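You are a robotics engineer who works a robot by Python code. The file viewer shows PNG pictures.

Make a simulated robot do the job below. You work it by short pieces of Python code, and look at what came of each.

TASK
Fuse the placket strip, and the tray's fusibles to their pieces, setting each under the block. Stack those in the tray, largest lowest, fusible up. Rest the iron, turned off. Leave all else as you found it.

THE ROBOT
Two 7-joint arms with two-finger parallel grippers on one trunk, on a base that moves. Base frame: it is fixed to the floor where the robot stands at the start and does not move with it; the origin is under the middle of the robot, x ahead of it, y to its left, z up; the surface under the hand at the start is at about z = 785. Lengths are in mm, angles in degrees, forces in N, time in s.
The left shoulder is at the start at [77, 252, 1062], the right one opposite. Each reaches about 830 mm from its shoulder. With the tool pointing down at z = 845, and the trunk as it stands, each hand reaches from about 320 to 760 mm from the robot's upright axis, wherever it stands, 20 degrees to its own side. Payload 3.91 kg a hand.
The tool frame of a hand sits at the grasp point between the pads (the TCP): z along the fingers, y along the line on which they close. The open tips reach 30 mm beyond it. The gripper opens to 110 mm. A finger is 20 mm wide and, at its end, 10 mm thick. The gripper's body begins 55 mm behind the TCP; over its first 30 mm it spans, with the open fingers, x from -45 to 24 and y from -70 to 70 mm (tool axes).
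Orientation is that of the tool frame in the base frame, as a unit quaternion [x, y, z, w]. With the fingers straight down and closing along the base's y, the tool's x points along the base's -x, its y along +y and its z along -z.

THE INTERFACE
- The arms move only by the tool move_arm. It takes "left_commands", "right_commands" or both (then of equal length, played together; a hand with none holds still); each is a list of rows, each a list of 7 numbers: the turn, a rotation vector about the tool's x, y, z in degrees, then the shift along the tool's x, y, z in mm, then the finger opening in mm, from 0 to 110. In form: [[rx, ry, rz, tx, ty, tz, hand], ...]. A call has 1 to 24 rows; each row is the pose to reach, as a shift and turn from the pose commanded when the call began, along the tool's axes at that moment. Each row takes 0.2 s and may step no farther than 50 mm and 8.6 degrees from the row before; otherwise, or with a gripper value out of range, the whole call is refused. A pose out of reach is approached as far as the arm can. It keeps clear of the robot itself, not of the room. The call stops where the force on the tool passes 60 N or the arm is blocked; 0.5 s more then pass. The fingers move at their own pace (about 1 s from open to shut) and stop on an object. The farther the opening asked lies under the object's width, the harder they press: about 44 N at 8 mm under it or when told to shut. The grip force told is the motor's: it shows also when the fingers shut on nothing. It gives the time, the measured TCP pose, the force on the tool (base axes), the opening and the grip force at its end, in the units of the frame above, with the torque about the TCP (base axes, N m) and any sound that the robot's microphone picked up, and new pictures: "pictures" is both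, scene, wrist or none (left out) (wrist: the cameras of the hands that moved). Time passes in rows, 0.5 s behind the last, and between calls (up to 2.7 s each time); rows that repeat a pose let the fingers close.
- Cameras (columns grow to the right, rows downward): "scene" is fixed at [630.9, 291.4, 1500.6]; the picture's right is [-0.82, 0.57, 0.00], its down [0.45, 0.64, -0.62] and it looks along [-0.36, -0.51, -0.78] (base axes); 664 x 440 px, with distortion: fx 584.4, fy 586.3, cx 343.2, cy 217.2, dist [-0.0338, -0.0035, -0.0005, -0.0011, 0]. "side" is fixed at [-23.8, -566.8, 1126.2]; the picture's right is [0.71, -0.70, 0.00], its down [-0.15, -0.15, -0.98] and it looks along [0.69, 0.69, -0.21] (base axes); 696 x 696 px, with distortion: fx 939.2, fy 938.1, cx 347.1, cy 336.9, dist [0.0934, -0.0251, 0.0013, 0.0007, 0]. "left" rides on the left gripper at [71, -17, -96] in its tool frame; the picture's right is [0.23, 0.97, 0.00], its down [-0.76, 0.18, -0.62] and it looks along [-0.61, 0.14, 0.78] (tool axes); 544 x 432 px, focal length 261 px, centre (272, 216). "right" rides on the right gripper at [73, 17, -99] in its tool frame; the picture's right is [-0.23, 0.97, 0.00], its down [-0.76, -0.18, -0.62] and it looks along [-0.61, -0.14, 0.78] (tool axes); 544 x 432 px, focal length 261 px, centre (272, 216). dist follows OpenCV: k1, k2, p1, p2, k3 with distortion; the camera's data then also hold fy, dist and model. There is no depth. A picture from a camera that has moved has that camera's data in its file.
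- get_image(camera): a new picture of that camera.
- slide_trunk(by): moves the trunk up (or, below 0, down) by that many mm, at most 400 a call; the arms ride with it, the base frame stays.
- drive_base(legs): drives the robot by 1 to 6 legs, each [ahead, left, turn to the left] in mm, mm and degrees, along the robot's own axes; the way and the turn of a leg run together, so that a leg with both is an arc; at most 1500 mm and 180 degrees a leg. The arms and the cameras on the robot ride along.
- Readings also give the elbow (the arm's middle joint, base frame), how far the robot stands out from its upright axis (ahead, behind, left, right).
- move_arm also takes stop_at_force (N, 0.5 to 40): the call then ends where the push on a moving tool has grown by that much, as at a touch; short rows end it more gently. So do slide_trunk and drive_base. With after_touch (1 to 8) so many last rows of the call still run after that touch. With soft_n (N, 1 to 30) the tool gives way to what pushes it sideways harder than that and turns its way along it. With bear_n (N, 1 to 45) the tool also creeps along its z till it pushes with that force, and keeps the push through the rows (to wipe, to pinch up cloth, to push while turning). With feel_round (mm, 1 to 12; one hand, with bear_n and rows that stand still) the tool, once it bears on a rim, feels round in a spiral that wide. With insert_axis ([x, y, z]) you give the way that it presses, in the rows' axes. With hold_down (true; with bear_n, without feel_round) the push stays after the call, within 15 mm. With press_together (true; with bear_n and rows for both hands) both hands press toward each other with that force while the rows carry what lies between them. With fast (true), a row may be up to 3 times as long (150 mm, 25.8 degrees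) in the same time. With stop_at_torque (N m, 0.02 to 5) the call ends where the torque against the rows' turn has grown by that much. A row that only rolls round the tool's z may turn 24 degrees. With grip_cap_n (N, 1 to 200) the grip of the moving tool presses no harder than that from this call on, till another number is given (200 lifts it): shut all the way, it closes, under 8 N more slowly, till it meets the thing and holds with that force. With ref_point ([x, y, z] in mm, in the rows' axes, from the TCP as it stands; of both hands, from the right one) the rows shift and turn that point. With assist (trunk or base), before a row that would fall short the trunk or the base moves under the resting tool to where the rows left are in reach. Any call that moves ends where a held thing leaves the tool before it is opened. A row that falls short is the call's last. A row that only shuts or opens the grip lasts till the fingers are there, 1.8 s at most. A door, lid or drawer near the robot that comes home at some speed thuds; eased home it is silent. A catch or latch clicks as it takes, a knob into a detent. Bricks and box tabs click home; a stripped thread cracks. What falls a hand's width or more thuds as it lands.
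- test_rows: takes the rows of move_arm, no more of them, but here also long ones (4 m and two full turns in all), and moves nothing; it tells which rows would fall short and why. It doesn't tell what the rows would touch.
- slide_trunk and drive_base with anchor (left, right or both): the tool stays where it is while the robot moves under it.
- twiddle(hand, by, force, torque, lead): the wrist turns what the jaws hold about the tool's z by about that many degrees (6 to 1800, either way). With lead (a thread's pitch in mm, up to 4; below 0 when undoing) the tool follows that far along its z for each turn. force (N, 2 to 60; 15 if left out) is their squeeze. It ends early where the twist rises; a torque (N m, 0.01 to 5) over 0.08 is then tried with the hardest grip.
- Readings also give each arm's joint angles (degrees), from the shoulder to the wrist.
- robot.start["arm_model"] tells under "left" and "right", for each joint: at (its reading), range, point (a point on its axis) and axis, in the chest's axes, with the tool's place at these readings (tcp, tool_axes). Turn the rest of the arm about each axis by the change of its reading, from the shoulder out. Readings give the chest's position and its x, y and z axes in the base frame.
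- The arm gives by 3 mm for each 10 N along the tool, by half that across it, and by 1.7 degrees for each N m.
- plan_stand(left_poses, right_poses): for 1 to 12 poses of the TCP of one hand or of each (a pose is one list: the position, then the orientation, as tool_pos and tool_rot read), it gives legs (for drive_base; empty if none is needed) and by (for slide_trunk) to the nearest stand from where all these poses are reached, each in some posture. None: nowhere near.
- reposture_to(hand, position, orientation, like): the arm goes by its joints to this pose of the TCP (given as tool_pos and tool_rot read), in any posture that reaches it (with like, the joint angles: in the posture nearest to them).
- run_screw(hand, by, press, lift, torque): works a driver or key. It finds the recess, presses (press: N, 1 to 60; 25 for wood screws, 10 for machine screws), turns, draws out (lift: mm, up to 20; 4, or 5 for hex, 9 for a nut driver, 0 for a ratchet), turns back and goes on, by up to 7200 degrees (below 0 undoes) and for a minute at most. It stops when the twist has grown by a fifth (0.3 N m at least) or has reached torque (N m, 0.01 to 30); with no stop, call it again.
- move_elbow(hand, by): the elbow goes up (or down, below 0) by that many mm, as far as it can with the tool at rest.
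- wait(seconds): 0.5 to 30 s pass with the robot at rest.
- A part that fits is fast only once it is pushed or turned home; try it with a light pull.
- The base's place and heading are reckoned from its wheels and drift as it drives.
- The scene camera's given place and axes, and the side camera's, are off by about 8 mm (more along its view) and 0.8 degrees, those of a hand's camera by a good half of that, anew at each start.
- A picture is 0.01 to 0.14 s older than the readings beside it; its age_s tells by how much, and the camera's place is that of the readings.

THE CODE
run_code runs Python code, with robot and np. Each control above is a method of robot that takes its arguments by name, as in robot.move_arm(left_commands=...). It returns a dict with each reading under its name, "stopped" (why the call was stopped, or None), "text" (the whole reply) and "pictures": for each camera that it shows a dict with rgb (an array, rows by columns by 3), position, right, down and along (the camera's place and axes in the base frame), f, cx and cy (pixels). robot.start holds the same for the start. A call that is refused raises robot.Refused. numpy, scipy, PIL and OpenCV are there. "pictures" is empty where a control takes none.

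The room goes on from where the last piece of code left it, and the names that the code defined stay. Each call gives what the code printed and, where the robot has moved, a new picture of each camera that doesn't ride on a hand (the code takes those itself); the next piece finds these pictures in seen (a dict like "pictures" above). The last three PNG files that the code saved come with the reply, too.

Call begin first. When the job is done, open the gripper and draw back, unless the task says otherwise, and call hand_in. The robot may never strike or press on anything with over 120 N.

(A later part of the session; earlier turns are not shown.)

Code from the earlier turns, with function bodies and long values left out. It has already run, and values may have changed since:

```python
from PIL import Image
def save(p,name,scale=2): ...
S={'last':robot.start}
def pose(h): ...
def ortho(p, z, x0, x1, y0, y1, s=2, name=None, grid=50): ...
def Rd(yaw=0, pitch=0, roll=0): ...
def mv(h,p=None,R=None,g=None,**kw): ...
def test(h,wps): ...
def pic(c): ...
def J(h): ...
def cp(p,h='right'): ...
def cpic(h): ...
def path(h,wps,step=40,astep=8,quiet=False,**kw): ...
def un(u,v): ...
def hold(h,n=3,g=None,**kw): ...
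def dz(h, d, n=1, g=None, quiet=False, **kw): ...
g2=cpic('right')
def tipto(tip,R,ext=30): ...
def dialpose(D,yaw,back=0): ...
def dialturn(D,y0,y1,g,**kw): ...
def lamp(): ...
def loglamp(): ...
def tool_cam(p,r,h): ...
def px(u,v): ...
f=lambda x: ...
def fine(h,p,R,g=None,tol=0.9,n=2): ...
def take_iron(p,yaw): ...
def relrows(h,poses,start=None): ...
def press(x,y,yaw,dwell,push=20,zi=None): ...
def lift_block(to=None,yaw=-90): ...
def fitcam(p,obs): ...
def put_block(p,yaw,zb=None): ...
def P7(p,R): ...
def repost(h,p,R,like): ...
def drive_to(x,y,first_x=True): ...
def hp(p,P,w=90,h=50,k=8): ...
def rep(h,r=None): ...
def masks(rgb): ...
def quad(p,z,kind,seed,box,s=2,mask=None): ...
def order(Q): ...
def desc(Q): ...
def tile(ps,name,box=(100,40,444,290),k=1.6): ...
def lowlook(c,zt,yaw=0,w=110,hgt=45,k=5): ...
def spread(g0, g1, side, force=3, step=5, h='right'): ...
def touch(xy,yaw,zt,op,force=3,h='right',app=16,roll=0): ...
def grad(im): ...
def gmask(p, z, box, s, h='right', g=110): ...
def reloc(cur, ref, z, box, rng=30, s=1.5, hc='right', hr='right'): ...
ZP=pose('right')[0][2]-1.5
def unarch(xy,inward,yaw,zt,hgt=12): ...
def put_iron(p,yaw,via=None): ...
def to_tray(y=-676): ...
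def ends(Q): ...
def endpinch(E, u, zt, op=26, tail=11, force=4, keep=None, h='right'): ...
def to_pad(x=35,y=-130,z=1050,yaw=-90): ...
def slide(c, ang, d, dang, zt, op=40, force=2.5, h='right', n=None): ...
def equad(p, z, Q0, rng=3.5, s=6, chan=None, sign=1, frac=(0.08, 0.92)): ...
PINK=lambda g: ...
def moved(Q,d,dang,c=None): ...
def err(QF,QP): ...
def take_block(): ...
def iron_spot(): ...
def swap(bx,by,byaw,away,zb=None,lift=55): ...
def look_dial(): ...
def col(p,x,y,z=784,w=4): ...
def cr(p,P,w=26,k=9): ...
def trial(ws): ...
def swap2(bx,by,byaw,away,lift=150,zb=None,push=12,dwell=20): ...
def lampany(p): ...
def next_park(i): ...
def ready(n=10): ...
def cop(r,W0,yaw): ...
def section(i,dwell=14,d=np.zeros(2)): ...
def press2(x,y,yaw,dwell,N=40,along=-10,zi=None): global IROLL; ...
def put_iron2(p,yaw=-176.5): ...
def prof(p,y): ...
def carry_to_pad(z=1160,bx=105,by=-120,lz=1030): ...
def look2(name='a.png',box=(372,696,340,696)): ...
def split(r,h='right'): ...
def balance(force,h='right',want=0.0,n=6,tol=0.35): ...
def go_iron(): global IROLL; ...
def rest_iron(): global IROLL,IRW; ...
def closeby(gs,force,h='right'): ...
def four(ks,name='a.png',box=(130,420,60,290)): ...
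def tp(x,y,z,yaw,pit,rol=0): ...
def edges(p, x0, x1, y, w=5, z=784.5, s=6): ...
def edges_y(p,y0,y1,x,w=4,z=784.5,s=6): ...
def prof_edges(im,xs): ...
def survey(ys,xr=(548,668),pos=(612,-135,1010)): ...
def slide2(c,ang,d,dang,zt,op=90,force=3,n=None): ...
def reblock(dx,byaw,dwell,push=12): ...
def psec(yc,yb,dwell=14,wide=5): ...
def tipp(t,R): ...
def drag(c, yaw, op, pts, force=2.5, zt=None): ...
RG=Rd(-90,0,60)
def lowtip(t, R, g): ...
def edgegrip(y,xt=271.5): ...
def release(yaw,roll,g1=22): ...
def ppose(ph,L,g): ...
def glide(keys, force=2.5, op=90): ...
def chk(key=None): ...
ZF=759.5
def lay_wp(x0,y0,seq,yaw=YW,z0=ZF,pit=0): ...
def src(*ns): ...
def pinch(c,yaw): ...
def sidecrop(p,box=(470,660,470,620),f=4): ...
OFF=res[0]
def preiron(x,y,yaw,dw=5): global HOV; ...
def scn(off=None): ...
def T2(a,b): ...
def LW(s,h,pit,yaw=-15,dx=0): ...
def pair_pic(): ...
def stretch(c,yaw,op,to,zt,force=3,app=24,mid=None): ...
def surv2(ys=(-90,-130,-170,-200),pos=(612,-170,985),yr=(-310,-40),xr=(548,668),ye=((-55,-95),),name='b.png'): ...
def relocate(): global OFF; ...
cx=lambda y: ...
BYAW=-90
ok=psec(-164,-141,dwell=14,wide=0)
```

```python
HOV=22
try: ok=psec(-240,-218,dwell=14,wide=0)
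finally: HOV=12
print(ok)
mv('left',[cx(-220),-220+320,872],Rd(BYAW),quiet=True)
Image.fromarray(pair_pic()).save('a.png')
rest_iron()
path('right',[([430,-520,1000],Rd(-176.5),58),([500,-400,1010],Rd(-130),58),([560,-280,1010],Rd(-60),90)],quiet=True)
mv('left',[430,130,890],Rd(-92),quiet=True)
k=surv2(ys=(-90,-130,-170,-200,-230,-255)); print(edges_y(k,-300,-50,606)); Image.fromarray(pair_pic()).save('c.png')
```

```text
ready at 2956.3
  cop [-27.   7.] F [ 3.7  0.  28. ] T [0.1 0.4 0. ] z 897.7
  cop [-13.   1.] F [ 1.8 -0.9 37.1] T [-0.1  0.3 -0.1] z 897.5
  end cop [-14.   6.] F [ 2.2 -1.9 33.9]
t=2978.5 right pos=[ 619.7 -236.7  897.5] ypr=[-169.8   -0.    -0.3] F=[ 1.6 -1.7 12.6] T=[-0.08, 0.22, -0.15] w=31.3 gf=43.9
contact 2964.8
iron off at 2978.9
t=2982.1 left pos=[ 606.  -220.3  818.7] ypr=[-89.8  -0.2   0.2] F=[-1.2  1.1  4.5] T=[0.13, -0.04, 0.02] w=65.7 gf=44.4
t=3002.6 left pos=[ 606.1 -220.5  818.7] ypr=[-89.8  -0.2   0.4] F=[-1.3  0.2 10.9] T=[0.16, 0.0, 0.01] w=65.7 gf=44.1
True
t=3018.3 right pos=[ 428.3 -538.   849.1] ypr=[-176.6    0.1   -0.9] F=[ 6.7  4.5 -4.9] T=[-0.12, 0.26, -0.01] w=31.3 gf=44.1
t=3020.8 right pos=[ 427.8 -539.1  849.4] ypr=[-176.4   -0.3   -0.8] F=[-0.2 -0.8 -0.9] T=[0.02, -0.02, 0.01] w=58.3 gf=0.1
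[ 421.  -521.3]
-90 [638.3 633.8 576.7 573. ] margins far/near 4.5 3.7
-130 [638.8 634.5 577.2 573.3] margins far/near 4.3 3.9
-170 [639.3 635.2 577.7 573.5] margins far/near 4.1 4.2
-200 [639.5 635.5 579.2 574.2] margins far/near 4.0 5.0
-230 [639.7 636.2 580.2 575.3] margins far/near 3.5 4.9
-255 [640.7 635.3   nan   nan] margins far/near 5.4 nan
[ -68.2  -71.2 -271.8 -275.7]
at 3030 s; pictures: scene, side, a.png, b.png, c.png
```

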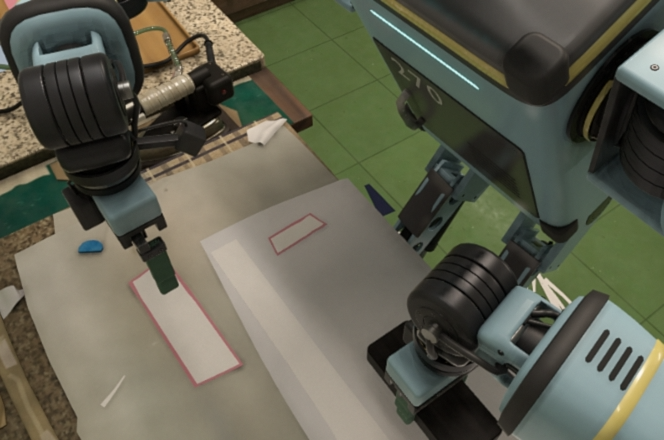

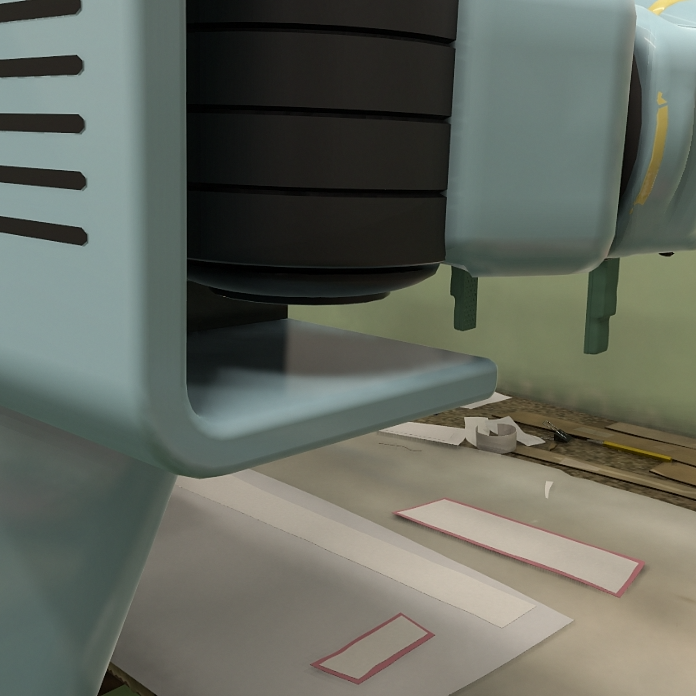

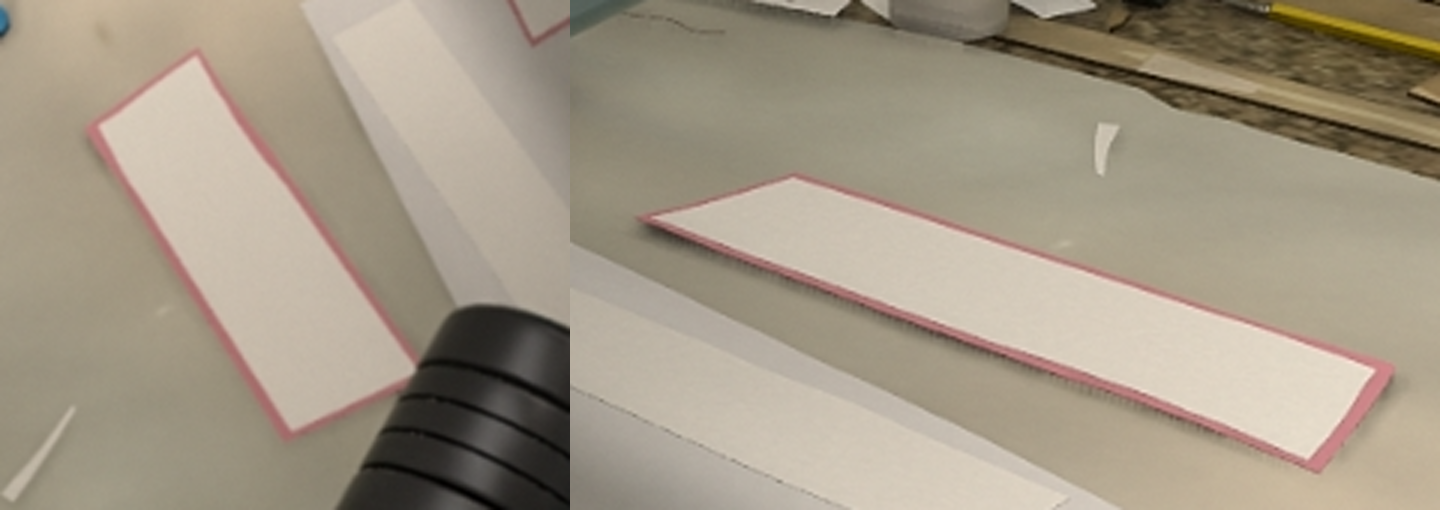

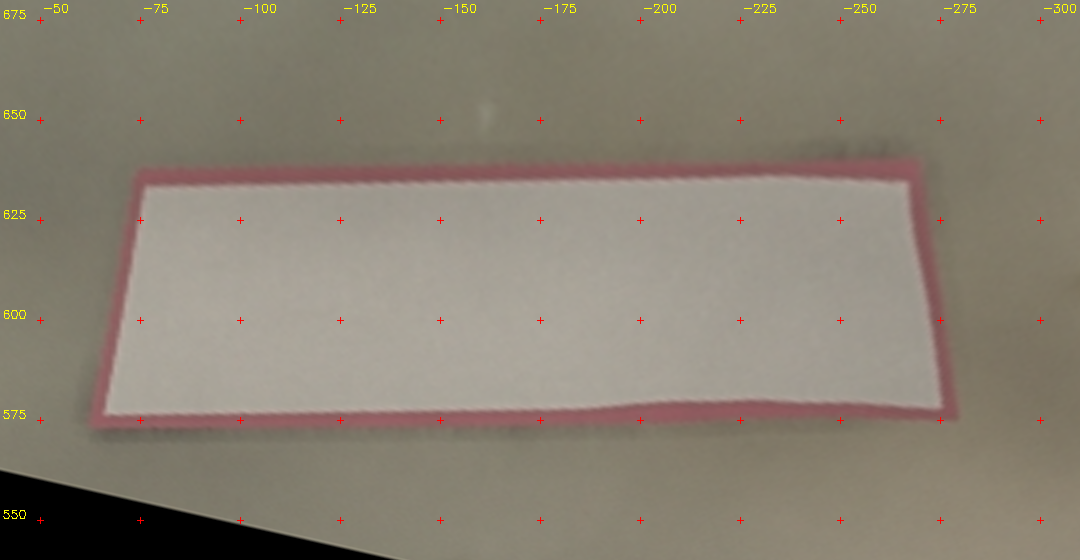

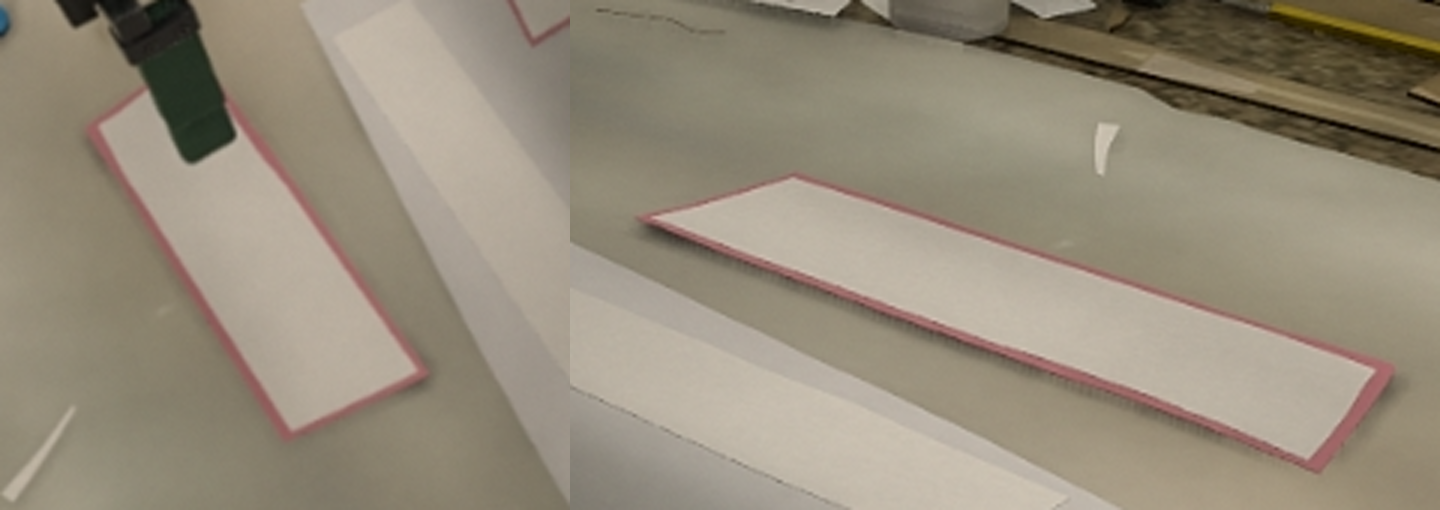

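```python
mv('right',[560,-260,990],Rd(-45),58,quiet=True)
drive_to(32,-135); k=relocate()
put_block(np.array([357,-7.5])+OFF,-106,zb=S['zb']+0.3)
b=S['last']['robot x, y, heading']; mv('left',[b[0]+385,b[1]+255,1010],Rd(-60),100,quiet=True)
mv('right',[590,-190,1030],Rd(0),110,quiet=True); k1=cpic('right'); ortho(k1,784.5,480,760,-420,-20,s=2.6,name='a.png')
print(quad(k1,785,'white',(605,-170),(555,660,-310,-40)))
```

```text
base [31.2, -130.5, 0.1] None
OFF (array([  9.3, -17.3]), 0.451677531003952)
t=3040.8 left pos=[367.  -25.2 817.8] ypr=[-106.3   -0.2   -0.1] F=[-1.1 -0.6 -0.2] T=[0.04, -0.06, 0.01] w=65.7 gf=44.2
t=3041.6 left pos=[367.4 -25.3 817.6] ypr=[-106.3   -0.2   -0.1] F=[-0.2  0.4 -0.5] T=[0.02, 0.03, -0.01] w=91.7 gf=0.1
[[ 577.9  -67.9]
 [ 582.2 -275.5]
 [ 636.4 -265.7]
 [ 633.7  -78. ]]
at 3047 s; pictures: scene, side, a.png
```

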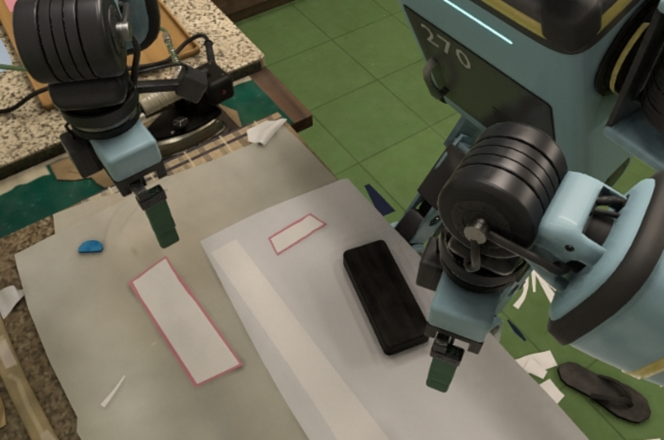

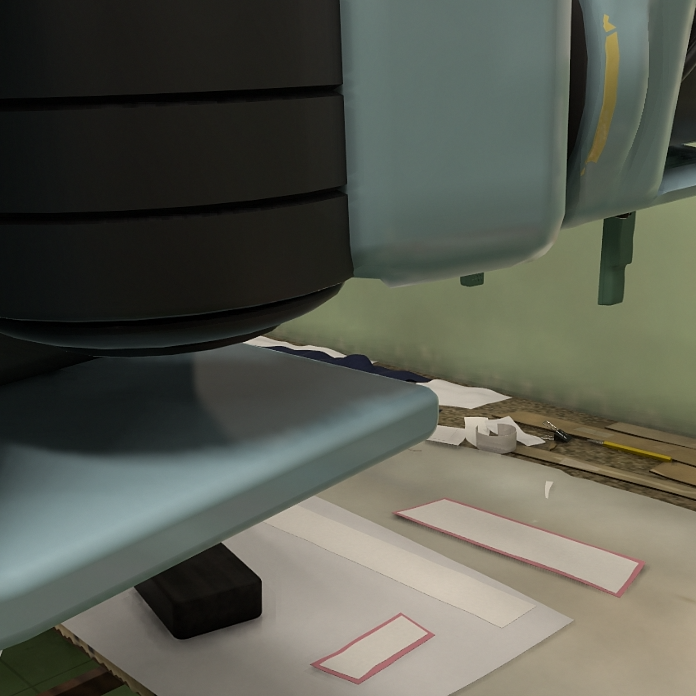

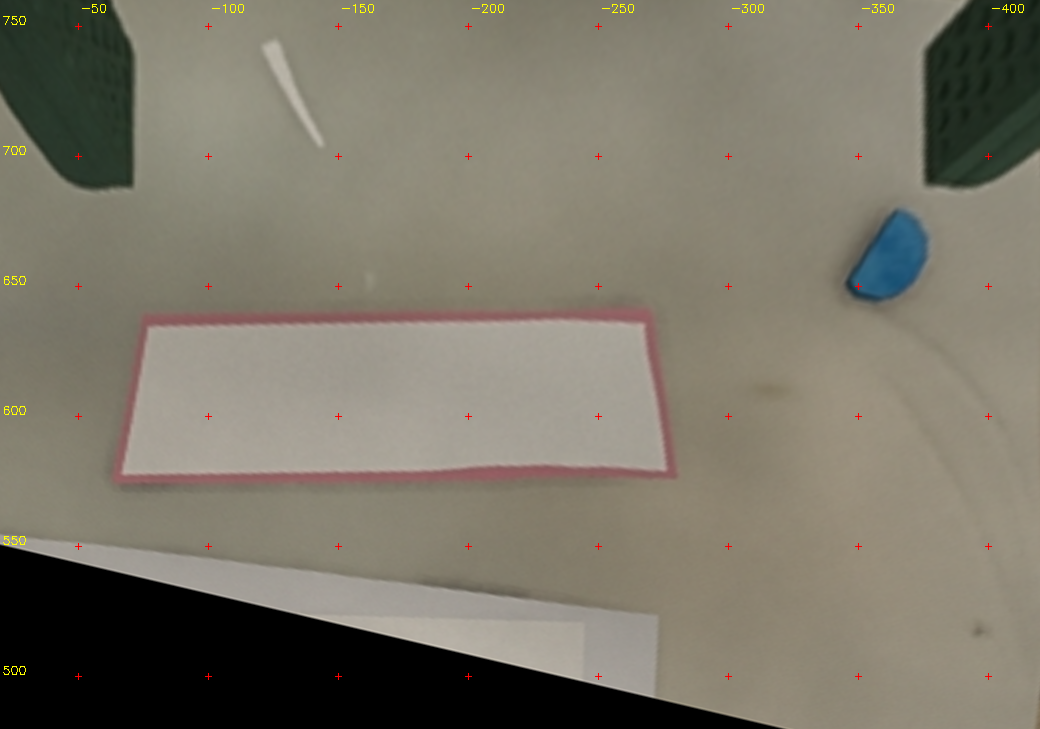

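```python
CS=np.array([523.5,-273.]); UC=np.array([125,32.])
K0=(-0.8,7.75,53.4); keys=[K0,(10,70,24),(35,100,15),(65,115,15),(90,145,19),(90,274,19)]
c,q=ppose(*K0); print(c)
r=mv('right',[c[0],c[1],ZP+60],Rd(0.8),80,quiet=True); hold('right',2,80)
r=test('right',[(list(ppose(*k)[0])+[ZP],Rd(-k[0]),80) for k in keys]); assert 'every row' in r['text']
touch(c,0.8,ZP+1.5,80,2.5,app=10); balance(4,tol=0.5,n=3)
assert pose('right')[0][2]<ZP+4.5
glide(keys[:2],op=80); glide(keys[1:3],op=80); k=chk()
```

```text
[ 607.3 -154.6]
t=3049.1 right pos=[ 606.7 -155.8  876.5] ypr=[ 0.9 -0.1  0.1] F=[ 0.1  0.7 -0.1] T=[-0.01, -0.01, -0.03] w=80.0 gf=0.0
every row is in reach
t=3052.6 right pos=[ 605.6 -154.5  816.3] ypr=[ 0.8 -0.   0. ] F=[0.2 0.  3.7] T=[-0.09, 0.04, -0.02] w=80.0 gf=0.1
split [-0.2] t=3053.6 right pos=[ 605.6 -154.4  816.3] ypr=[ 0.8 -0.  -0.1] F=[ 0.1 -0.1  3. ] T=[-0.03, 0.02, -0.02] w=80.0 gf=0.2
12 rows
t=3056.2 right pos=[ 588.7 -229.4  817.4] ypr=[-9.8 -0.2  0.2] F=[-0.1  0.9  3.1] T=[-0.1, -0.01, -0.02] w=79.6 gf=0.1
14 rows
t=3059.2 right pos=[ 577.5 -278.6  816.4] ypr=[-34.7  -0.1   0.1] F=[ 1.4 -0.1  2.8] T=[-0.01, 0.0, 0.01] w=79.9 gf=0.1
at 3059 s; pictures: scene, side, r.png, a.png
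```

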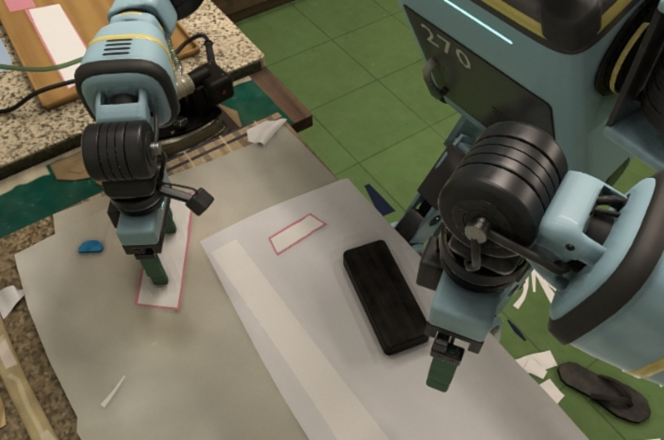

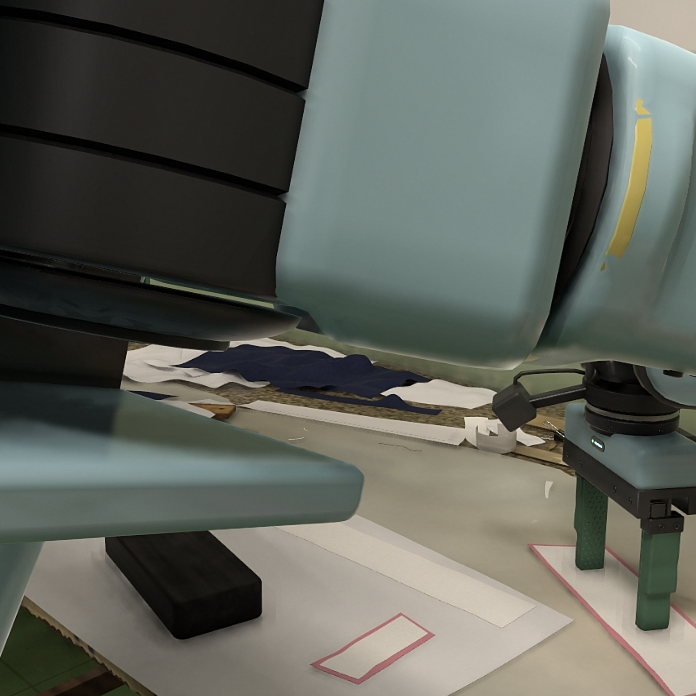

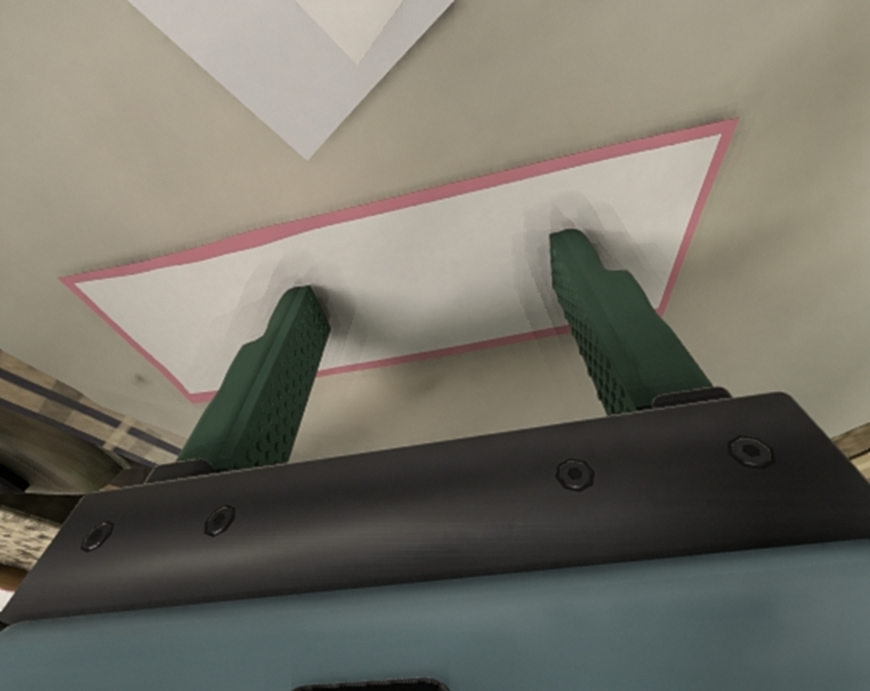

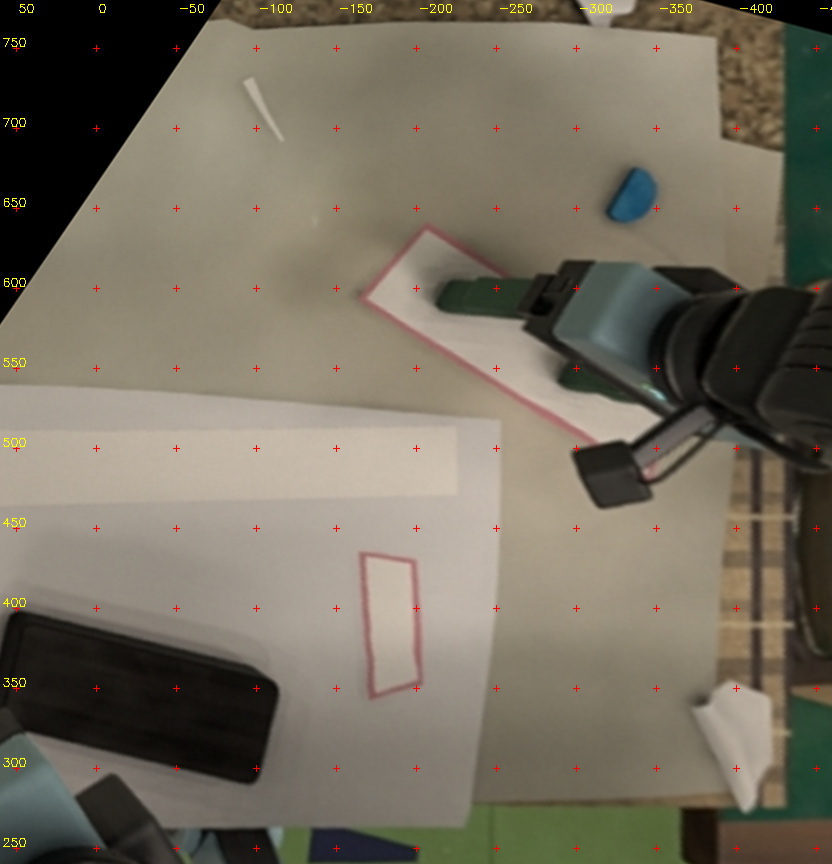

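```python
glide(keys[2:4],op=80); glide(keys[3:5],op=80); glide(keys[4:6],op=80)
dz('right',4,2,quiet=True); dz('right',30,2,quiet=True)
mv('right',[400,-320,960],Rd(-90),90,quiet=True)
drive_to(-218,-255)
mv('right',[330,-310,960],Rd(-90),110,quiet=True); k=cpic('right'); save(k,'r.png',1.6)
ortho(k,784.5,200,560,-440,-160,s=2.6,name='a.png')
```

```text
16 rows
t=3062.7 right pos=[ 552.3 -311.   816.6] ypr=[-64.8  -0.2   0.1] F=[ 1.1 -0.1  3.7] T=[-0.03, 0.03, 0.03] w=79.9 gf=0.0
14 rows
t=3065.9 right pos=[ 502.9 -324.9  816.9] ypr=[-89.8  -0.2   0. ] F=[-0.2 -0.7  0.4] T=[-0.04, -0.01, 0.0] w=80.0 gf=0.0
20 rows
t=3070.2 right pos=[ 374.2 -324.6  816.9] ypr=[-89.8  -0.1   0.1] F=[ 1.6 -0.5  3.1] T=[-0.01, 0.0, 0.03] w=79.9 gf=0.0
base [-214.8, -255.8, -0.4] None
at 3078 s; pictures: scene, side, r.png, a.png
```

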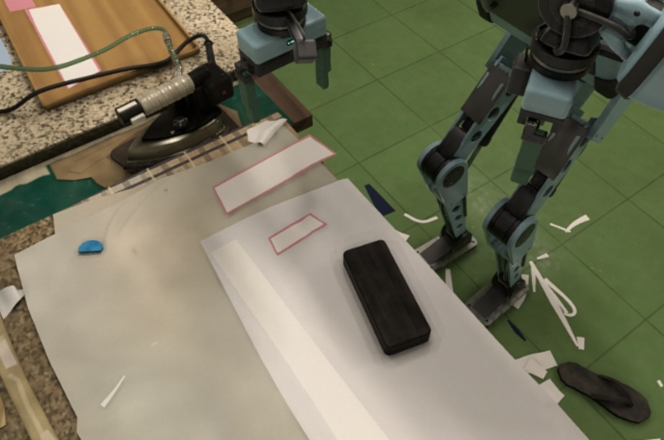

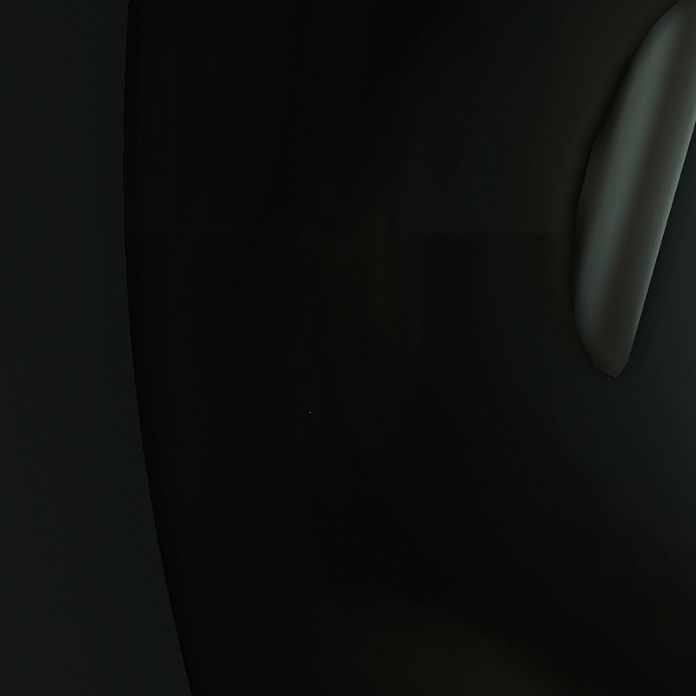

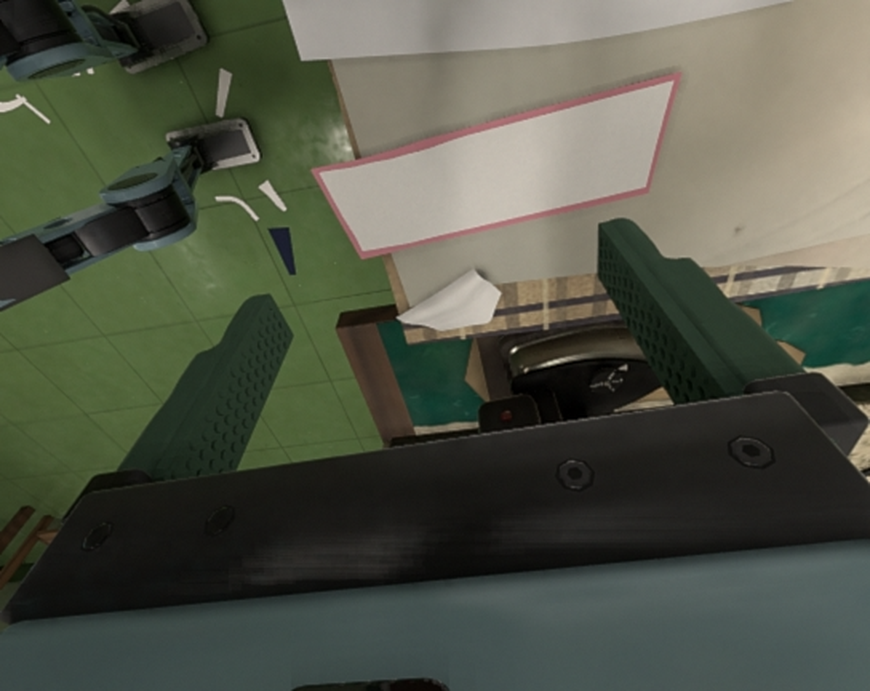

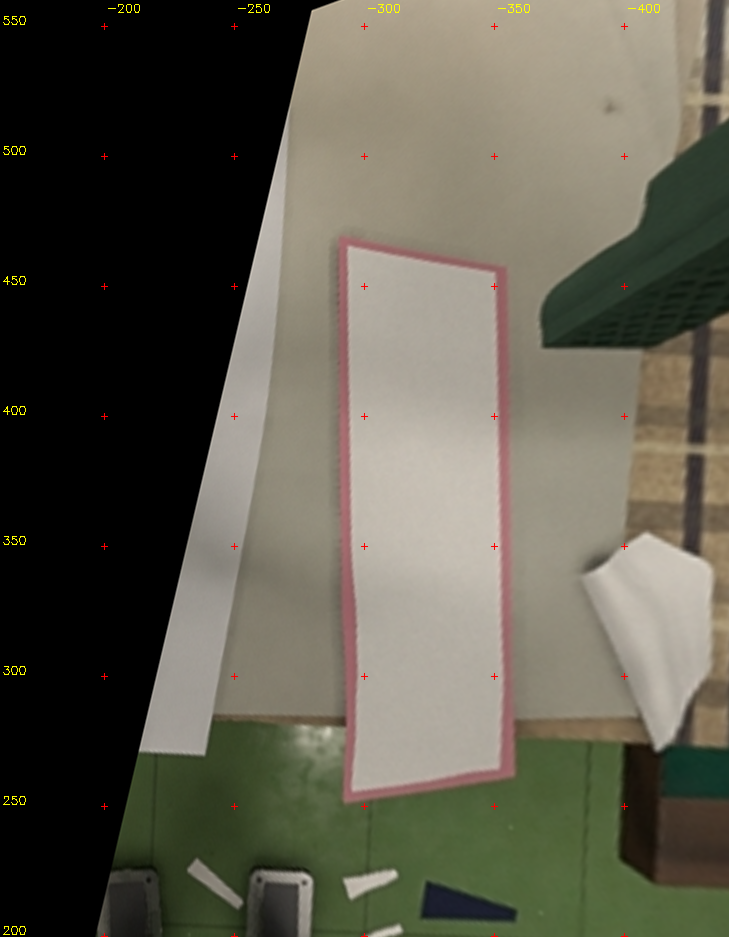

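```python
y=-325
mv('right',[270,y,930],Rd(-90,0,10),40,quiet=True)
r=path('right',[tipp([238,y,860],Rd(-90,0,30))+(40,),lowtip([228,y,775],RG,40),lowtip([236,y,762],RG,40)],step=25); assert not r['bad']
ks=edgegrip(y,xt=272); assert ks
p,R=pose('right'); t0=p+R.apply([0,0,30]); print(t0)
wp=[tipp(t0+d,Rd(-90,0,ro))+(0,) for d,ro in [([0,0,6],59),([5,0,25],52),([18,0,70],38)]]
r=path('right',wp,step=12,astep=4); ks.append(cpic('right')); four(ks,'a.png')
```

```text
t=3081.1 right pos=[ 220.5 -326.4  793.9] ypr=[-90.    0.1  59.8] F=[-0.9  0.2 -0.4] T=[-0.01, -0.01, 0.02] w=40.5 gf=0.0
t=3087.5 right pos=[ 248.9 -324.4  803.4] ypr=[-89.9  -0.   60.3] F=[ 2.  -0.5  4.5] T=[0.01, -0.16, -0.06] w=2.0 gf=43.9
[ 275.  -324.3  788.6]
t=3089.6 right pos=[ 275.2 -324.8  880.5] ypr=[-90.1   0.1  37.6] F=[ 0.   0.1 -0.3] T=[-0.03, -0.02, -0.02] w=1.9 gf=44.1
at 3090 s; pictures: scene, side, a.png
```

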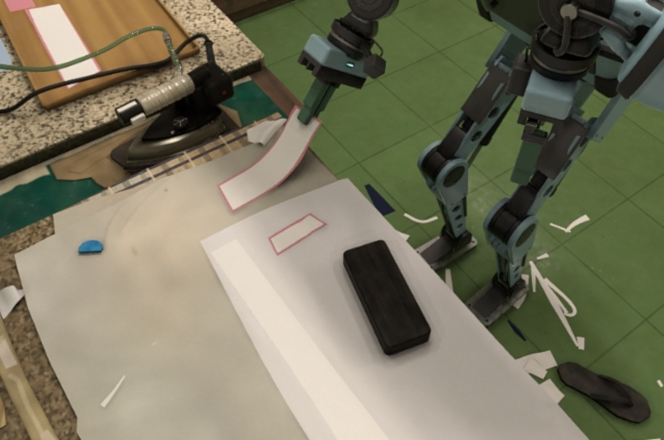

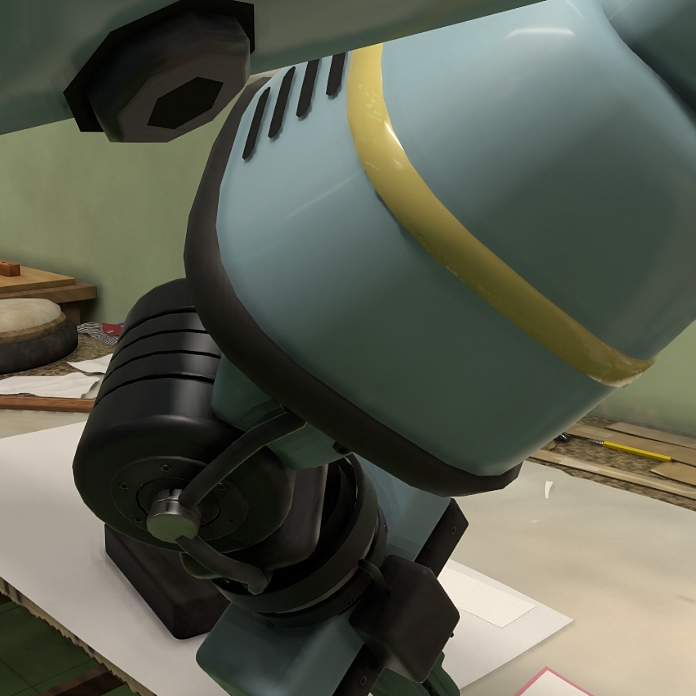

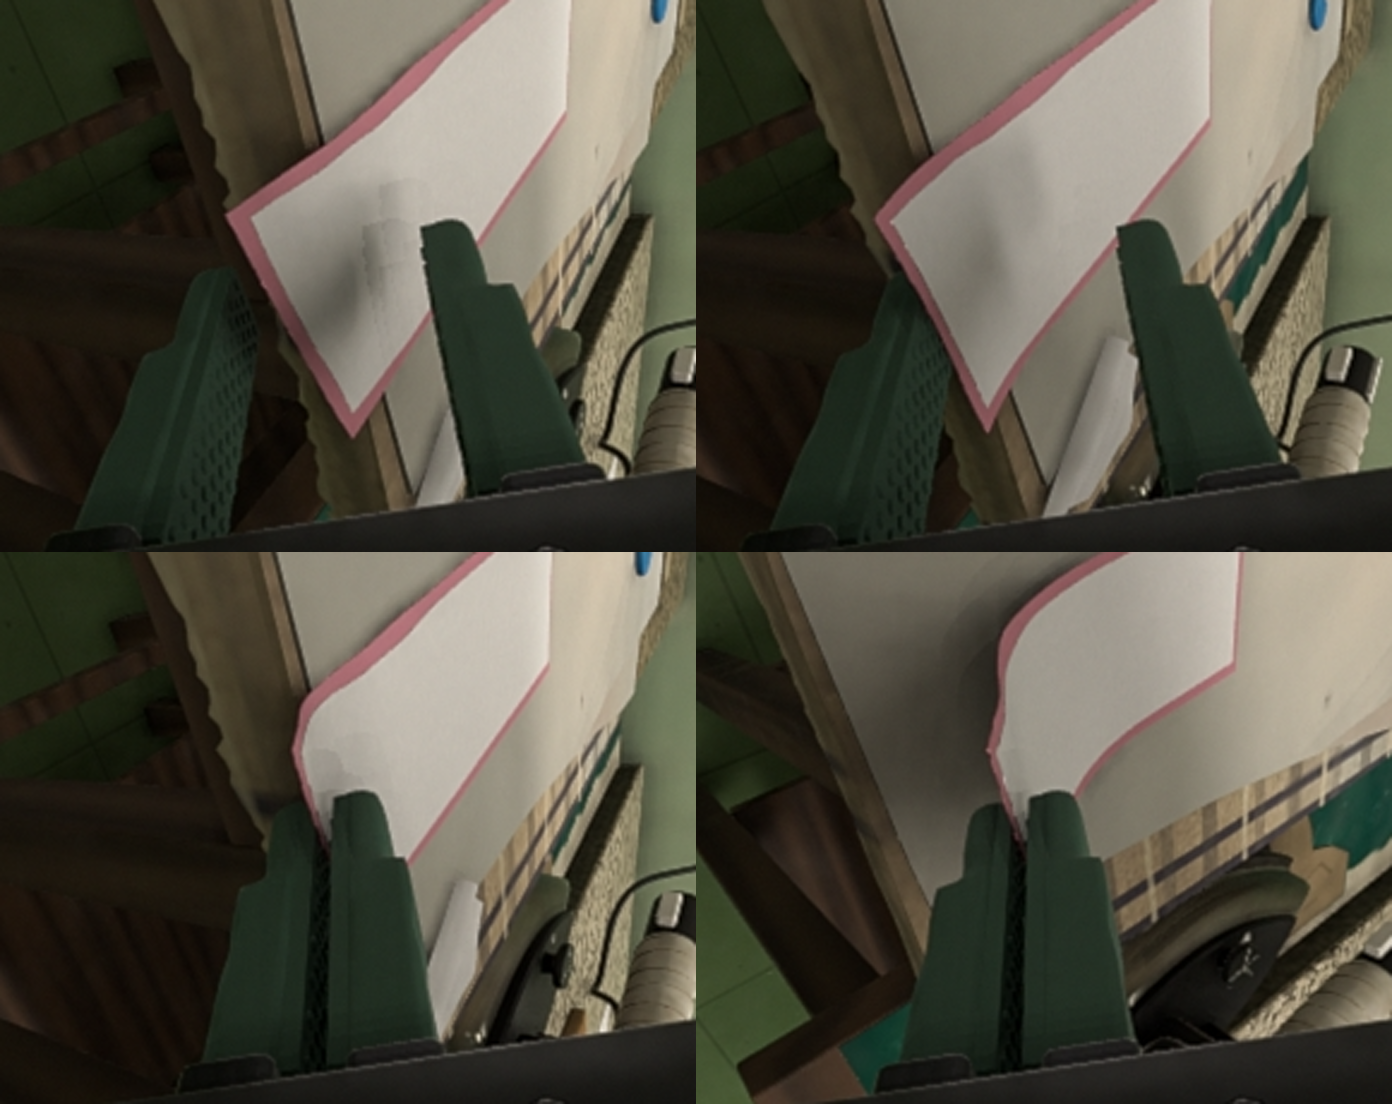

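```python
wp=[tipp(t0+d,Rd(-90,0,ro))+(0,) for d,ro in [([40,0,130],22),([65,0,190],8),([70,0,250],0),([40,0,300],0)]]
r=path('right',wp,step=14,astep=4); assert not r['bad']; q=pic('side')
def carry_back(z=1125):
    b=S['last']['robot x, y, heading']
    r=mv('right',[b[0]+335,b[1]-270,z],Rd(-60),step=14,astep=3); assert not r['bad']
    drive_to(-78,b[1]); drive_to(-78,-760,first_x=False)
    r=path('right',[([330,-1000,z],Rd(-35),0),([450,-930,z-25],Rd(-2),0)],step=14,astep=3); robot.wait(seconds=1.0)
carry_back()
k=cpic('right'); save(k,'r.png',2); ortho(k,759.5,400,640,-1260,-700,s=2,name='a.png'); save(q,'q.png',1)
```

```text
t=3094.3 right pos=[ 312.7 -324.5 1118.6] ypr=[-89.8   0.2  -0.1] F=[-0.1  0.4 -0.2] T=[0.0, 0.01, 0.01] w=1.9 gf=44.2
t=3098.9 right pos=[ 121.6 -525.6 1124.1] ypr=[-60.   -0.3   0.1] F=[-0.2  0.1  0.1] T=[0.0, -0.02, -0.02] w=1.9 gf=43.2
base [-82.9, -259.4, 0.2] None
base [-86.9, -749.1, -0.2] None
t=3113.8 right pos=[ 450.6 -930.8 1099.9] ypr=[-2.1  0.3 -0.1] F=[-0.5  0.9  0.1] T=[0.02, 0.02, -0.03] w=1.9 gf=44.4
at 3115 s; pictures: scene, side, r.png, a.png, q.png
```

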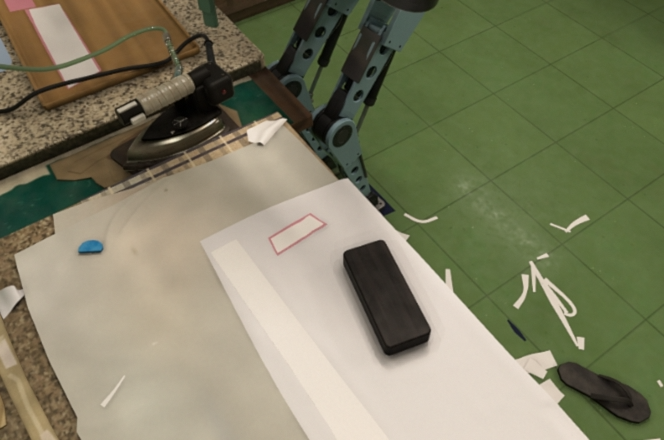

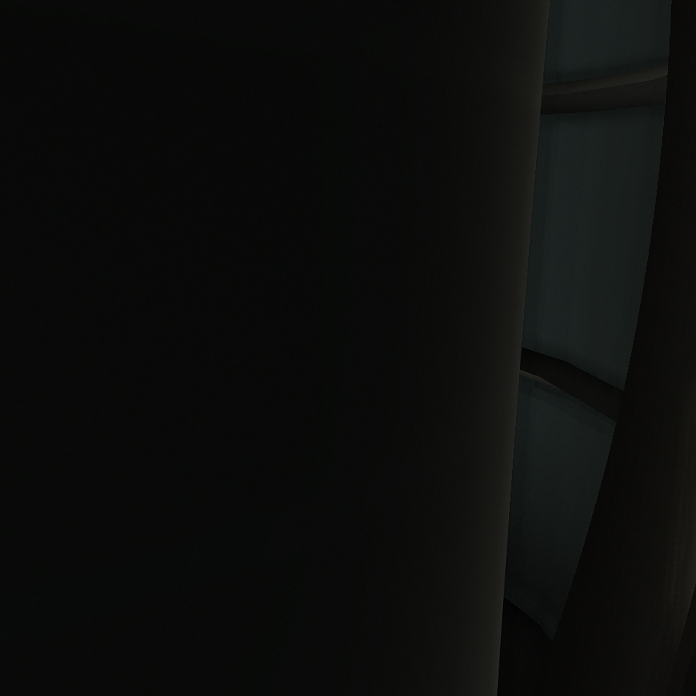

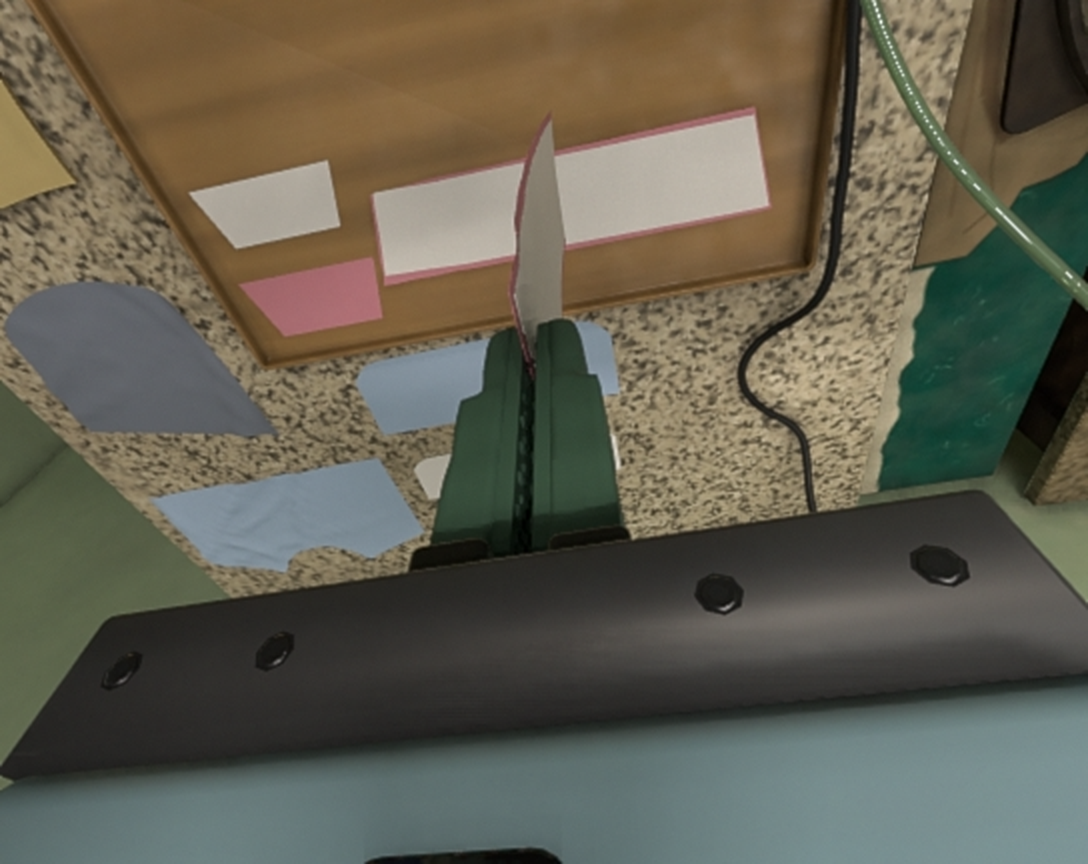

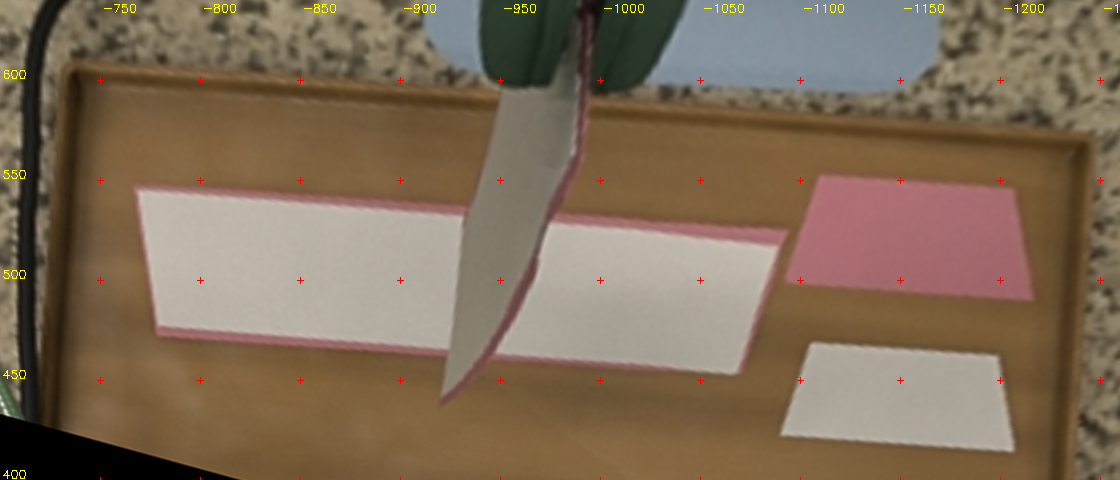

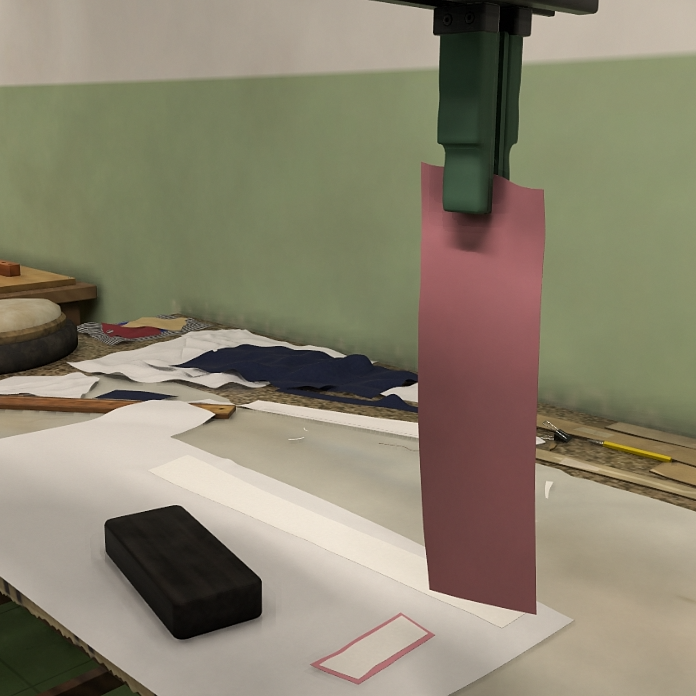

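```python
def lay2(T,seq,ayaw,hyaw,z0):
    d=-Rd(ayaw).apply([0,1,0])
    return [tipp(np.array([T[0],T[1],z0])+d*s+[0,0,h],Rd(hyaw,0,ro))+(0,) for s,h,ro in seq]
seq=[(8,240,0),(8,206,0),(12,195,0),(52,178,4),(100,140,12),(143,92,25),(168,52,36),(181,24,42),(184.5,14,44)]
wp=lay2((505.8,-824.2),seq,-3.85,-4.5,ZF+1)
r=test('right',wp); assert 'every row' in r['text']
path('right',wp[:1],step=12,astep=3,quiet=True); robot.wait(seconds=1.0); ks=[]
for part in [wp[1:4],wp[4:6],wp[6:8]]:
    r=path('right',part,step=8,astep=3); ks.append(cpic('right'))
    if r['bad']: break
Image.fromarray(np.hstack([k['rgb'] for k in ks])).save('r.png'); ortho(ks[-1],760,420,580,-1120,-740,s=3,name='a.png')
```

```text
every row is in reach
t=3121.9 right pos=[ 502.2 -878.7  970.2] ypr=[-4.3 -0.3  3.8] F=[0.2 0.6 0.8] T=[-0.03, -0.01, -0.05] w=1.9 gf=44.0
t=3125.9 right pos=[ 495.8 -979.4  881.3] ypr=[-4.8  0.1 25.1] F=[ 0.5 -0.4 -0.9] T=[-0.04, 0.04, 0.01] w=1.9 gf=44.3
t=3128.8 right pos=[  491.2 -1024.7   805.8] ypr=[-4.3 -0.  41.7] F=[-0.6 -0.4 -0.2] T=[0.02, -0.01, 0.0] w=1.9 gf=43.8
at 3129 s; pictures: scene, side, r.png, a.png
```

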